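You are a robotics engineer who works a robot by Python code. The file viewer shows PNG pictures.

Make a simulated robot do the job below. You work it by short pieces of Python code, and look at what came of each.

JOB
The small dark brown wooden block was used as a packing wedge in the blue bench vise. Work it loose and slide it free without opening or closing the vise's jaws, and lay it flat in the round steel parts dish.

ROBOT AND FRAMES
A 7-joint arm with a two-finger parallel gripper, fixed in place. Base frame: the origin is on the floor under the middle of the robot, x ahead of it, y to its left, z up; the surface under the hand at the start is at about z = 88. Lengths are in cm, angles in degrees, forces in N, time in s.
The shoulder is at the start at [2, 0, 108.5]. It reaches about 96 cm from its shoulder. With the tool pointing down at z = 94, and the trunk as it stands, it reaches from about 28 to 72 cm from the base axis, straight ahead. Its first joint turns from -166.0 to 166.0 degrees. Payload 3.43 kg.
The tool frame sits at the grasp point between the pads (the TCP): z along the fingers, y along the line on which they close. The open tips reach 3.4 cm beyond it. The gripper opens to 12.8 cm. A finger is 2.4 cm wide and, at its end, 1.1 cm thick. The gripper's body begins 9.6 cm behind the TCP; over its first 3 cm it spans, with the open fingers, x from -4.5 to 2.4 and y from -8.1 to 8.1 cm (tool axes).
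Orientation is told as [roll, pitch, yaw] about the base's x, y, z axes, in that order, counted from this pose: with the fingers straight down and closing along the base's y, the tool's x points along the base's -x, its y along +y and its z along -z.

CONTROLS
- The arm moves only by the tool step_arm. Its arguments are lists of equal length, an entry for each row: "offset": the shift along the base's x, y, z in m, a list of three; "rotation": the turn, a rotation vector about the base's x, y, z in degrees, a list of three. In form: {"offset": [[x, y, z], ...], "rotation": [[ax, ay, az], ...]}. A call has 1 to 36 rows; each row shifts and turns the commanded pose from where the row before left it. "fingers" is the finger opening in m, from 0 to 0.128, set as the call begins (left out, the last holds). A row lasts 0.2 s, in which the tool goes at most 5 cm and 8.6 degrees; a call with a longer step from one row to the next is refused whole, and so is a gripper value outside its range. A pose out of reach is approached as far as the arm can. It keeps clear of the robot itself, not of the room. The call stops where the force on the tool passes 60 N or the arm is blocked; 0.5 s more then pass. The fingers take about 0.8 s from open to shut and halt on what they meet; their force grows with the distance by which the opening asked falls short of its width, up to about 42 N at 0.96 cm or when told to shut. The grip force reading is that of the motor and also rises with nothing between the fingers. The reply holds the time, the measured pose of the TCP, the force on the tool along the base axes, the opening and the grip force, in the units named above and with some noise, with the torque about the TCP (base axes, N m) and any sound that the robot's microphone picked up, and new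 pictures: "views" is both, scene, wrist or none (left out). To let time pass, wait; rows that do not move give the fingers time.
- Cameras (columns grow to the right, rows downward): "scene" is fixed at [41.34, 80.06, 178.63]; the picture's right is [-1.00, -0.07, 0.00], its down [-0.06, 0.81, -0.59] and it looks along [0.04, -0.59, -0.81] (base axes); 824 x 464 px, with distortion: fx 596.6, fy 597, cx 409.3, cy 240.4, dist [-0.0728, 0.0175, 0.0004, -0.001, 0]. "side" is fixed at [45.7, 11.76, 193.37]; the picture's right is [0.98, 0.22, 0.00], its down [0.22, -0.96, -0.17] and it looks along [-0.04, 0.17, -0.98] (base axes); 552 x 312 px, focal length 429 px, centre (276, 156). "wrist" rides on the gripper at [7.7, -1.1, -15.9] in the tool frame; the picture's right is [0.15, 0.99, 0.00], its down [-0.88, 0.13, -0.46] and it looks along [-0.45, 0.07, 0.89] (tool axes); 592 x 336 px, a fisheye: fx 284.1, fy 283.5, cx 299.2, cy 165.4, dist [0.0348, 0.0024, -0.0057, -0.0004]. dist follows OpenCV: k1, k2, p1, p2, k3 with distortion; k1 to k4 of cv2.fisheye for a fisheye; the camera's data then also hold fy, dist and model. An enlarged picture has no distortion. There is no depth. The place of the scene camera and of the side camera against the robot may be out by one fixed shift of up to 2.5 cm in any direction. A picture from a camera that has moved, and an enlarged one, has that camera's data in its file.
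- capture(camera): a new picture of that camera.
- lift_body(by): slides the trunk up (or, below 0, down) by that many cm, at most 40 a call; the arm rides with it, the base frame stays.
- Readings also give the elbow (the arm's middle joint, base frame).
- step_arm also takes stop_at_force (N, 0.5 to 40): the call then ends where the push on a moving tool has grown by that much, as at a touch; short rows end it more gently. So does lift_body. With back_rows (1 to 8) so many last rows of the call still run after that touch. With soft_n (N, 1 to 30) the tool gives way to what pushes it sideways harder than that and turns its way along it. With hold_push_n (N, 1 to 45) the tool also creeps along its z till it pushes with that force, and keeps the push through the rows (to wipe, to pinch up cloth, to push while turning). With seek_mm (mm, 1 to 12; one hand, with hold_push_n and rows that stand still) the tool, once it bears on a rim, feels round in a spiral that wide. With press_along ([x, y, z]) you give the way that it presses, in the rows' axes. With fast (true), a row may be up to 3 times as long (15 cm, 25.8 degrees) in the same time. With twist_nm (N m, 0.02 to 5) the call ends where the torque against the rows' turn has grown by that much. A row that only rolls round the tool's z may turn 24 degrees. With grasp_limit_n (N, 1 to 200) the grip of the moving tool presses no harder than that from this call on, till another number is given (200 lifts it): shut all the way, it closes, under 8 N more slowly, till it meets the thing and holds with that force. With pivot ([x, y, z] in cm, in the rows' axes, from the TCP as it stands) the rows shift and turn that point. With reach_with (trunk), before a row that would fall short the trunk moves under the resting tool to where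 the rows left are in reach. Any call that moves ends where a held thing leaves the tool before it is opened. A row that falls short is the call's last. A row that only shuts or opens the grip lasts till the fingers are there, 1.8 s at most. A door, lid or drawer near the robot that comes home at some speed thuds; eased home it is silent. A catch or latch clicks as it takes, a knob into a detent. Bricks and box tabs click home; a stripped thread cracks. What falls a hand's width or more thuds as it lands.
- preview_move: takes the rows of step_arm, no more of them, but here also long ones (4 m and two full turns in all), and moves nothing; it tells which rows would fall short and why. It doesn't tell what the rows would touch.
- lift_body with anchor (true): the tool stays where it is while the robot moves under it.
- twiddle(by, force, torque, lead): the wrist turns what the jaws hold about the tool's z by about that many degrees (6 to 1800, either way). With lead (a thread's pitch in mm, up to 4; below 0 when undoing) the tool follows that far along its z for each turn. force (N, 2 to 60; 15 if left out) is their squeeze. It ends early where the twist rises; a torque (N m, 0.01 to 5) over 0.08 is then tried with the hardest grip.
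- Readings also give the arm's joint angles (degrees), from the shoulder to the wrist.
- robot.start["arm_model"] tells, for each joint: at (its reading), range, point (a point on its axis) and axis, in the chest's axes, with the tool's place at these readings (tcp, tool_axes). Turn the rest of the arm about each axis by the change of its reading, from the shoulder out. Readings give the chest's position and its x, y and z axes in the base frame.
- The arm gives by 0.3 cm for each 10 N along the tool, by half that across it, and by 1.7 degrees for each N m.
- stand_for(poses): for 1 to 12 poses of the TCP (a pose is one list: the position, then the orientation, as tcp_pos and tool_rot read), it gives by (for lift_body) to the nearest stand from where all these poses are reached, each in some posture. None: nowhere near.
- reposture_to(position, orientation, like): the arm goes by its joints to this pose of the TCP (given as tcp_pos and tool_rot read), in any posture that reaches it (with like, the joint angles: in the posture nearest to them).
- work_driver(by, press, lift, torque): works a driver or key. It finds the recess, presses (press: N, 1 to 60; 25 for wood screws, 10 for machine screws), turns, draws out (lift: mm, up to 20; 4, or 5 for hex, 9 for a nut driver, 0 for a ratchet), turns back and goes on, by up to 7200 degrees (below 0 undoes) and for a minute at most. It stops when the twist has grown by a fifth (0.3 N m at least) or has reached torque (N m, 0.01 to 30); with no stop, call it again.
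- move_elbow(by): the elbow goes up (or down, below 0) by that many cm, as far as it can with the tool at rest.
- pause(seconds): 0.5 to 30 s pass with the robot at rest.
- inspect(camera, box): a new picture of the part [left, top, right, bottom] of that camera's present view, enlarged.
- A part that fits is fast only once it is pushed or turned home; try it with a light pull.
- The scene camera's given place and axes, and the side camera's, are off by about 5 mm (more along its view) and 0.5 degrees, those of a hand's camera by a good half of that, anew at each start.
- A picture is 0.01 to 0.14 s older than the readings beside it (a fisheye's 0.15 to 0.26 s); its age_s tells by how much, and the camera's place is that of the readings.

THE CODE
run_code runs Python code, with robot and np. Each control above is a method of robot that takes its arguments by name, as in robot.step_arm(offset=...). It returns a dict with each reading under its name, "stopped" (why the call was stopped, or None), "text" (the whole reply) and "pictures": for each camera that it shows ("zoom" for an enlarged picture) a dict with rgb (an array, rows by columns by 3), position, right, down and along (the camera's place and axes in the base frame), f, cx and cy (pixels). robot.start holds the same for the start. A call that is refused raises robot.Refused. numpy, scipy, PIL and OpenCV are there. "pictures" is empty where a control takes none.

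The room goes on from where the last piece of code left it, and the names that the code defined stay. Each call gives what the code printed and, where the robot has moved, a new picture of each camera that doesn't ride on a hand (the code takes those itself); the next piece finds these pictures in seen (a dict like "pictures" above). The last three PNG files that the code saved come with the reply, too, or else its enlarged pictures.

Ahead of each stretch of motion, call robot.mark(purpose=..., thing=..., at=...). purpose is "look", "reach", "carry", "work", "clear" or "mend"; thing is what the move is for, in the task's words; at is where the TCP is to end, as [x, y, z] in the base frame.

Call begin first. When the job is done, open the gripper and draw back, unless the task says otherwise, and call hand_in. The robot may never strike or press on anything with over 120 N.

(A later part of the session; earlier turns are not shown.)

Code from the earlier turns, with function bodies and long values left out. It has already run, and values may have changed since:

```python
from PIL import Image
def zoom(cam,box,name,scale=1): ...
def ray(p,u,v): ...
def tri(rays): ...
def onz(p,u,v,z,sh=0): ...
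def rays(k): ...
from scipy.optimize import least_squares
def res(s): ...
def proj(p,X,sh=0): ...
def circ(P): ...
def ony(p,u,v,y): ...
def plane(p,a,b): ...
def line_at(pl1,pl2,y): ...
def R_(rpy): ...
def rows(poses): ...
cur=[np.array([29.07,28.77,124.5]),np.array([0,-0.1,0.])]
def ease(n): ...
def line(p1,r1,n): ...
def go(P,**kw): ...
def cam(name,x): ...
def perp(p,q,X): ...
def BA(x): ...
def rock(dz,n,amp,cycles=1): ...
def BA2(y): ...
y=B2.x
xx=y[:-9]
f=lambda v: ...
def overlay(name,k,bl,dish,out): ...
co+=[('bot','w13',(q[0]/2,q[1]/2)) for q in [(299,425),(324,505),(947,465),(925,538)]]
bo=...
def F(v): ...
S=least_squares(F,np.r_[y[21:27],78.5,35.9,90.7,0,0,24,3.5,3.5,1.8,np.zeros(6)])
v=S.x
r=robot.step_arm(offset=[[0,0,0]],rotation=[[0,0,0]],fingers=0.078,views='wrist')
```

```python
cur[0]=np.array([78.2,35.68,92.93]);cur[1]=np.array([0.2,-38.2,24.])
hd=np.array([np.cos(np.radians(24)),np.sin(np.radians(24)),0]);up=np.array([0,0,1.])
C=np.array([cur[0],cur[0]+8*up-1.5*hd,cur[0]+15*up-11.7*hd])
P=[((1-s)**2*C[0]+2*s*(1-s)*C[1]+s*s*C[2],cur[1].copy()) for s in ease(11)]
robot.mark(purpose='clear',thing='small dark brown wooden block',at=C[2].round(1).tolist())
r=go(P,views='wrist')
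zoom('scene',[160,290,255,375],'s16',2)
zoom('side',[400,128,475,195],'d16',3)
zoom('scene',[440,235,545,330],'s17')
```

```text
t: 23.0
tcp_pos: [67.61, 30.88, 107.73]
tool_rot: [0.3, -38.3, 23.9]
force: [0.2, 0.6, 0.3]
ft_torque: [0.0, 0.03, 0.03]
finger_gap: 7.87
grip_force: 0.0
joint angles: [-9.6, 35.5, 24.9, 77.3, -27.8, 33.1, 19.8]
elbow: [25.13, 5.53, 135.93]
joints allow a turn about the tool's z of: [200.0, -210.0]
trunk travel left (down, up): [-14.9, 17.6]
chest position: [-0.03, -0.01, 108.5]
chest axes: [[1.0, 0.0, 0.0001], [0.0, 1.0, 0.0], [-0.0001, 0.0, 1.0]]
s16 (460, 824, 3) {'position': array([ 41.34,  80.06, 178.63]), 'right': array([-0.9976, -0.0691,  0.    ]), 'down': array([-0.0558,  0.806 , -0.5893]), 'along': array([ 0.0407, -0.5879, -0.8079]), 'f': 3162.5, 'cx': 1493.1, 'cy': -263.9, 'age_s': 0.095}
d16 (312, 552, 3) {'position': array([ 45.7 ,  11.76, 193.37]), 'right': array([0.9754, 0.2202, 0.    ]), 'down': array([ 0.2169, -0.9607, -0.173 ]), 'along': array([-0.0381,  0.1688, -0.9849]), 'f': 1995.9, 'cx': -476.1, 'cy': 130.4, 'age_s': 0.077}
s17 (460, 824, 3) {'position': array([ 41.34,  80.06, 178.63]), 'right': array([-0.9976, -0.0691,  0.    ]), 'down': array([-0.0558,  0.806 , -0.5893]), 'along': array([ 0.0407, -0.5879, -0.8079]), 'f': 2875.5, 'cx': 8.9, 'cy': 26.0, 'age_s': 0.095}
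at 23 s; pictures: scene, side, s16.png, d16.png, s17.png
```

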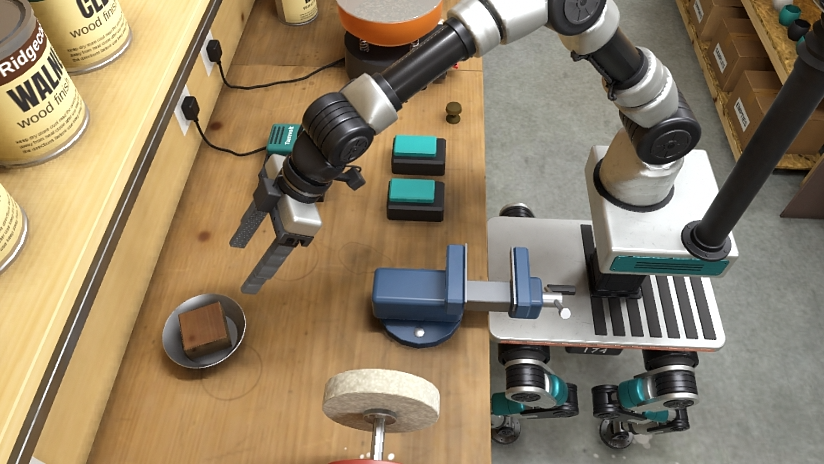

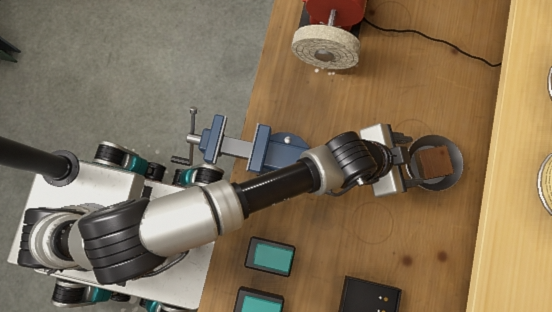

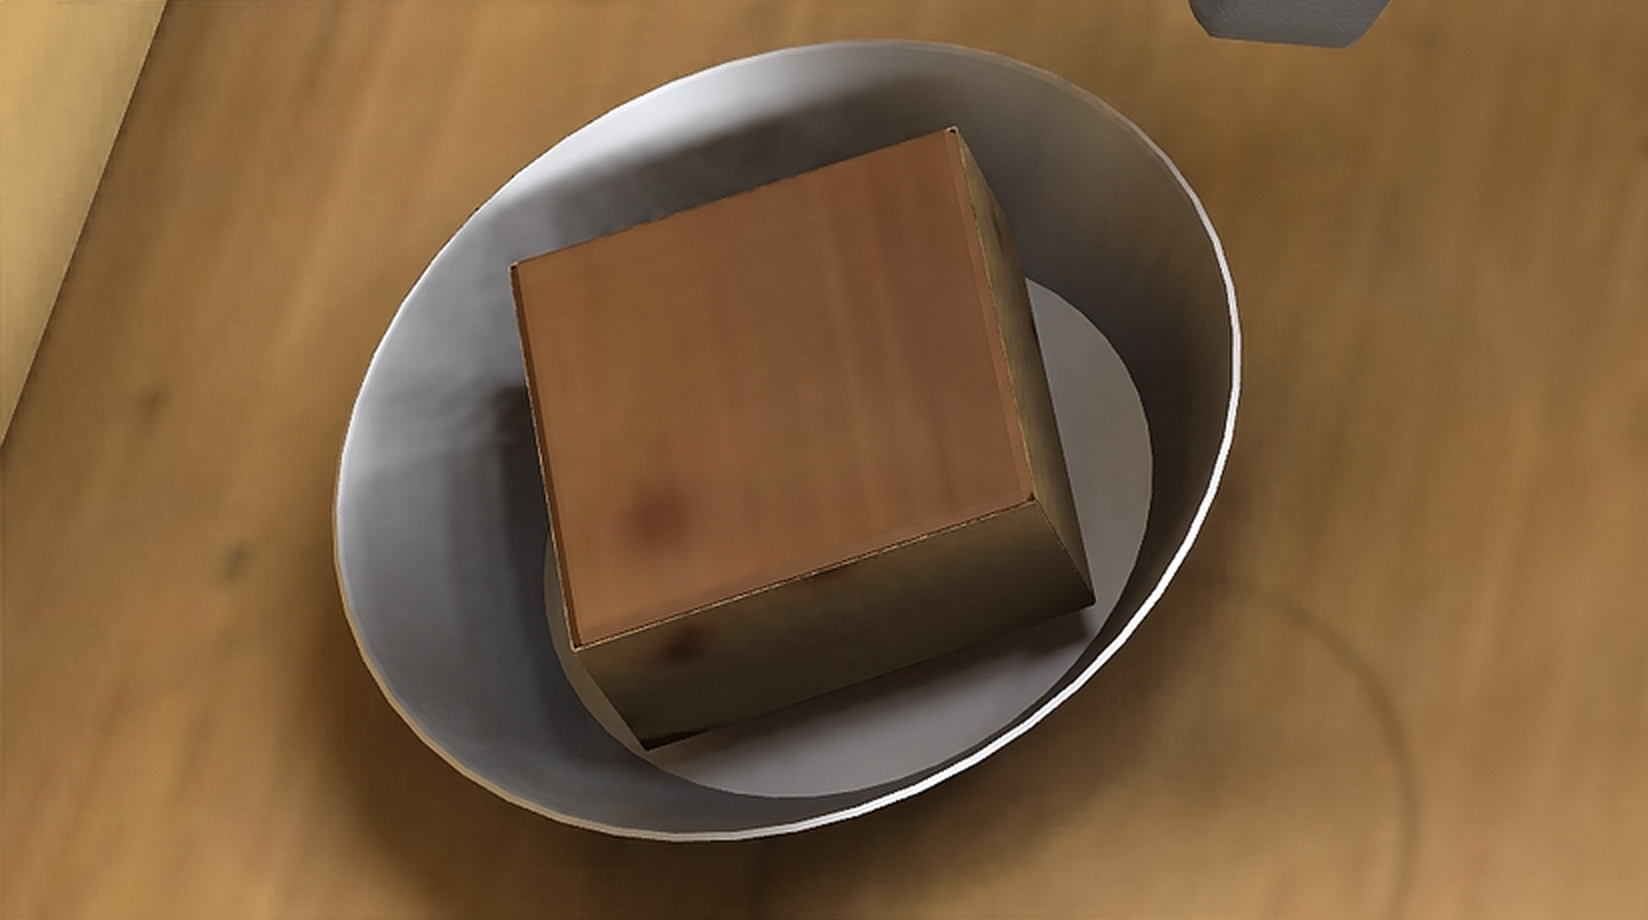

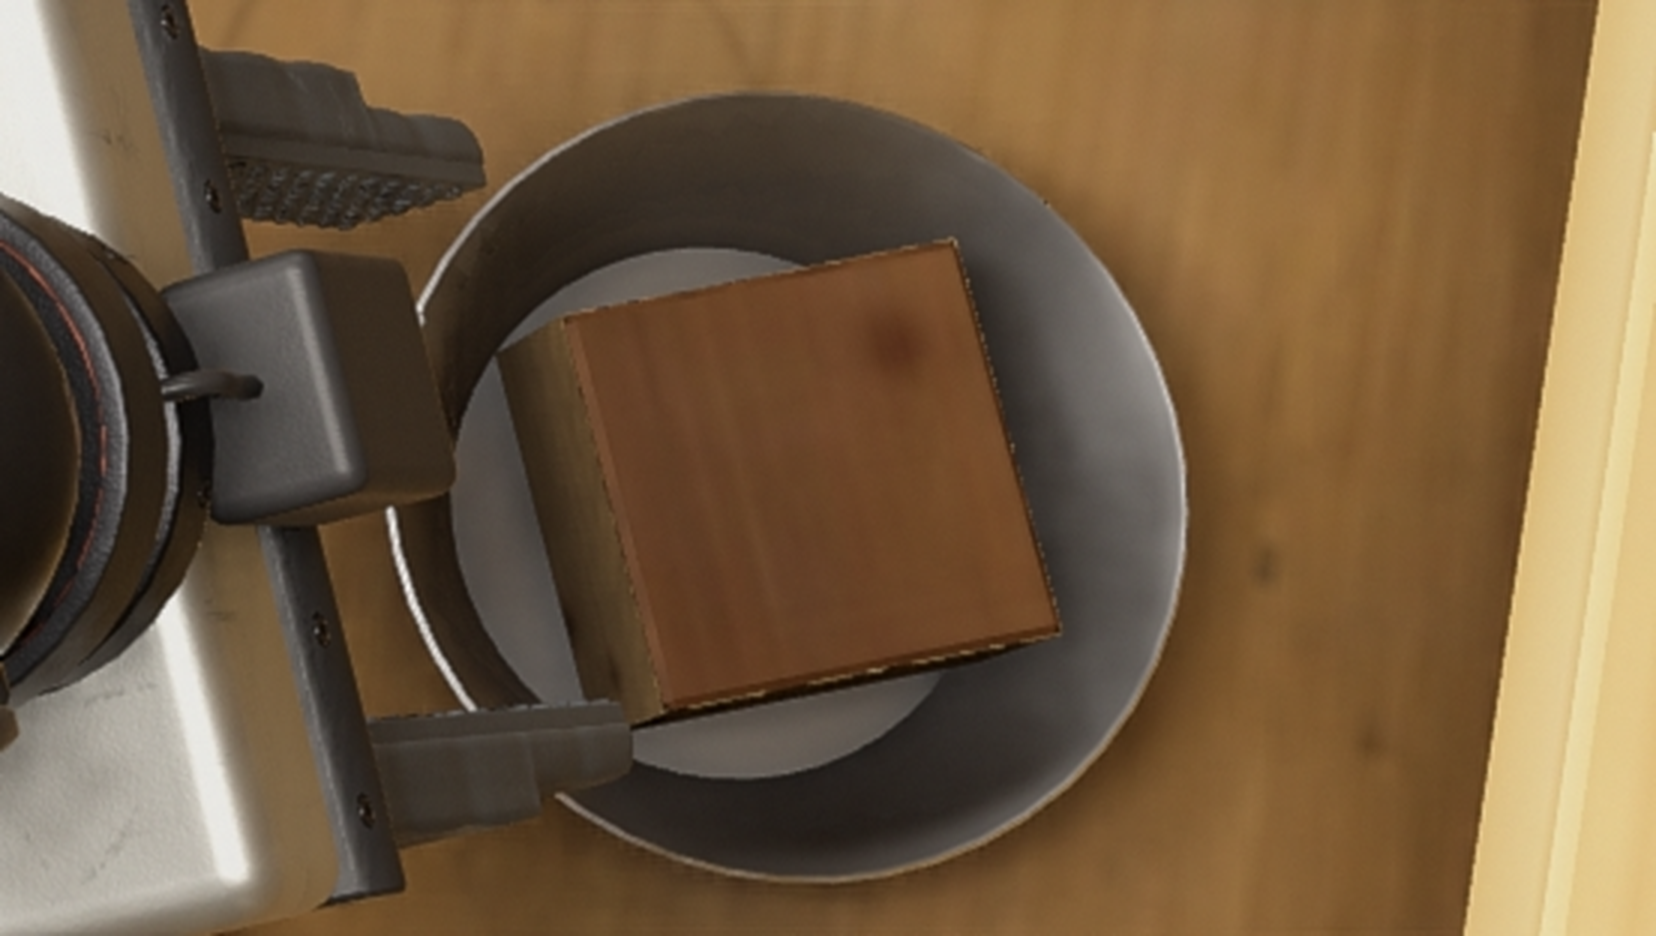

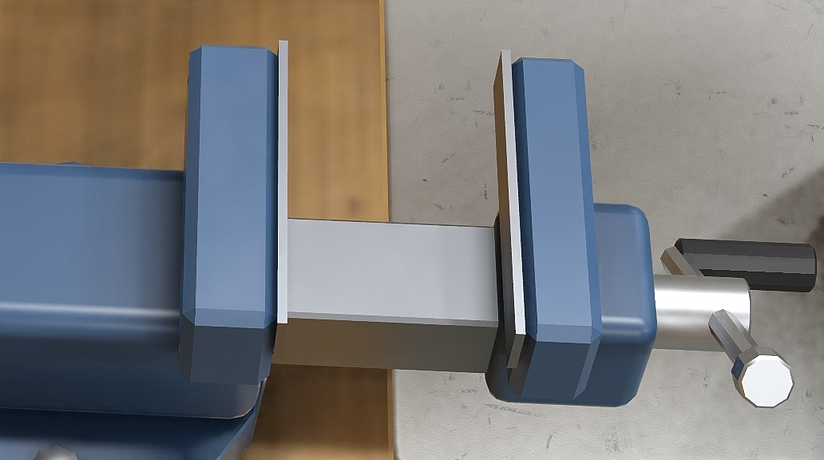

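Request:
hand_in()

```text
Handed in.
```

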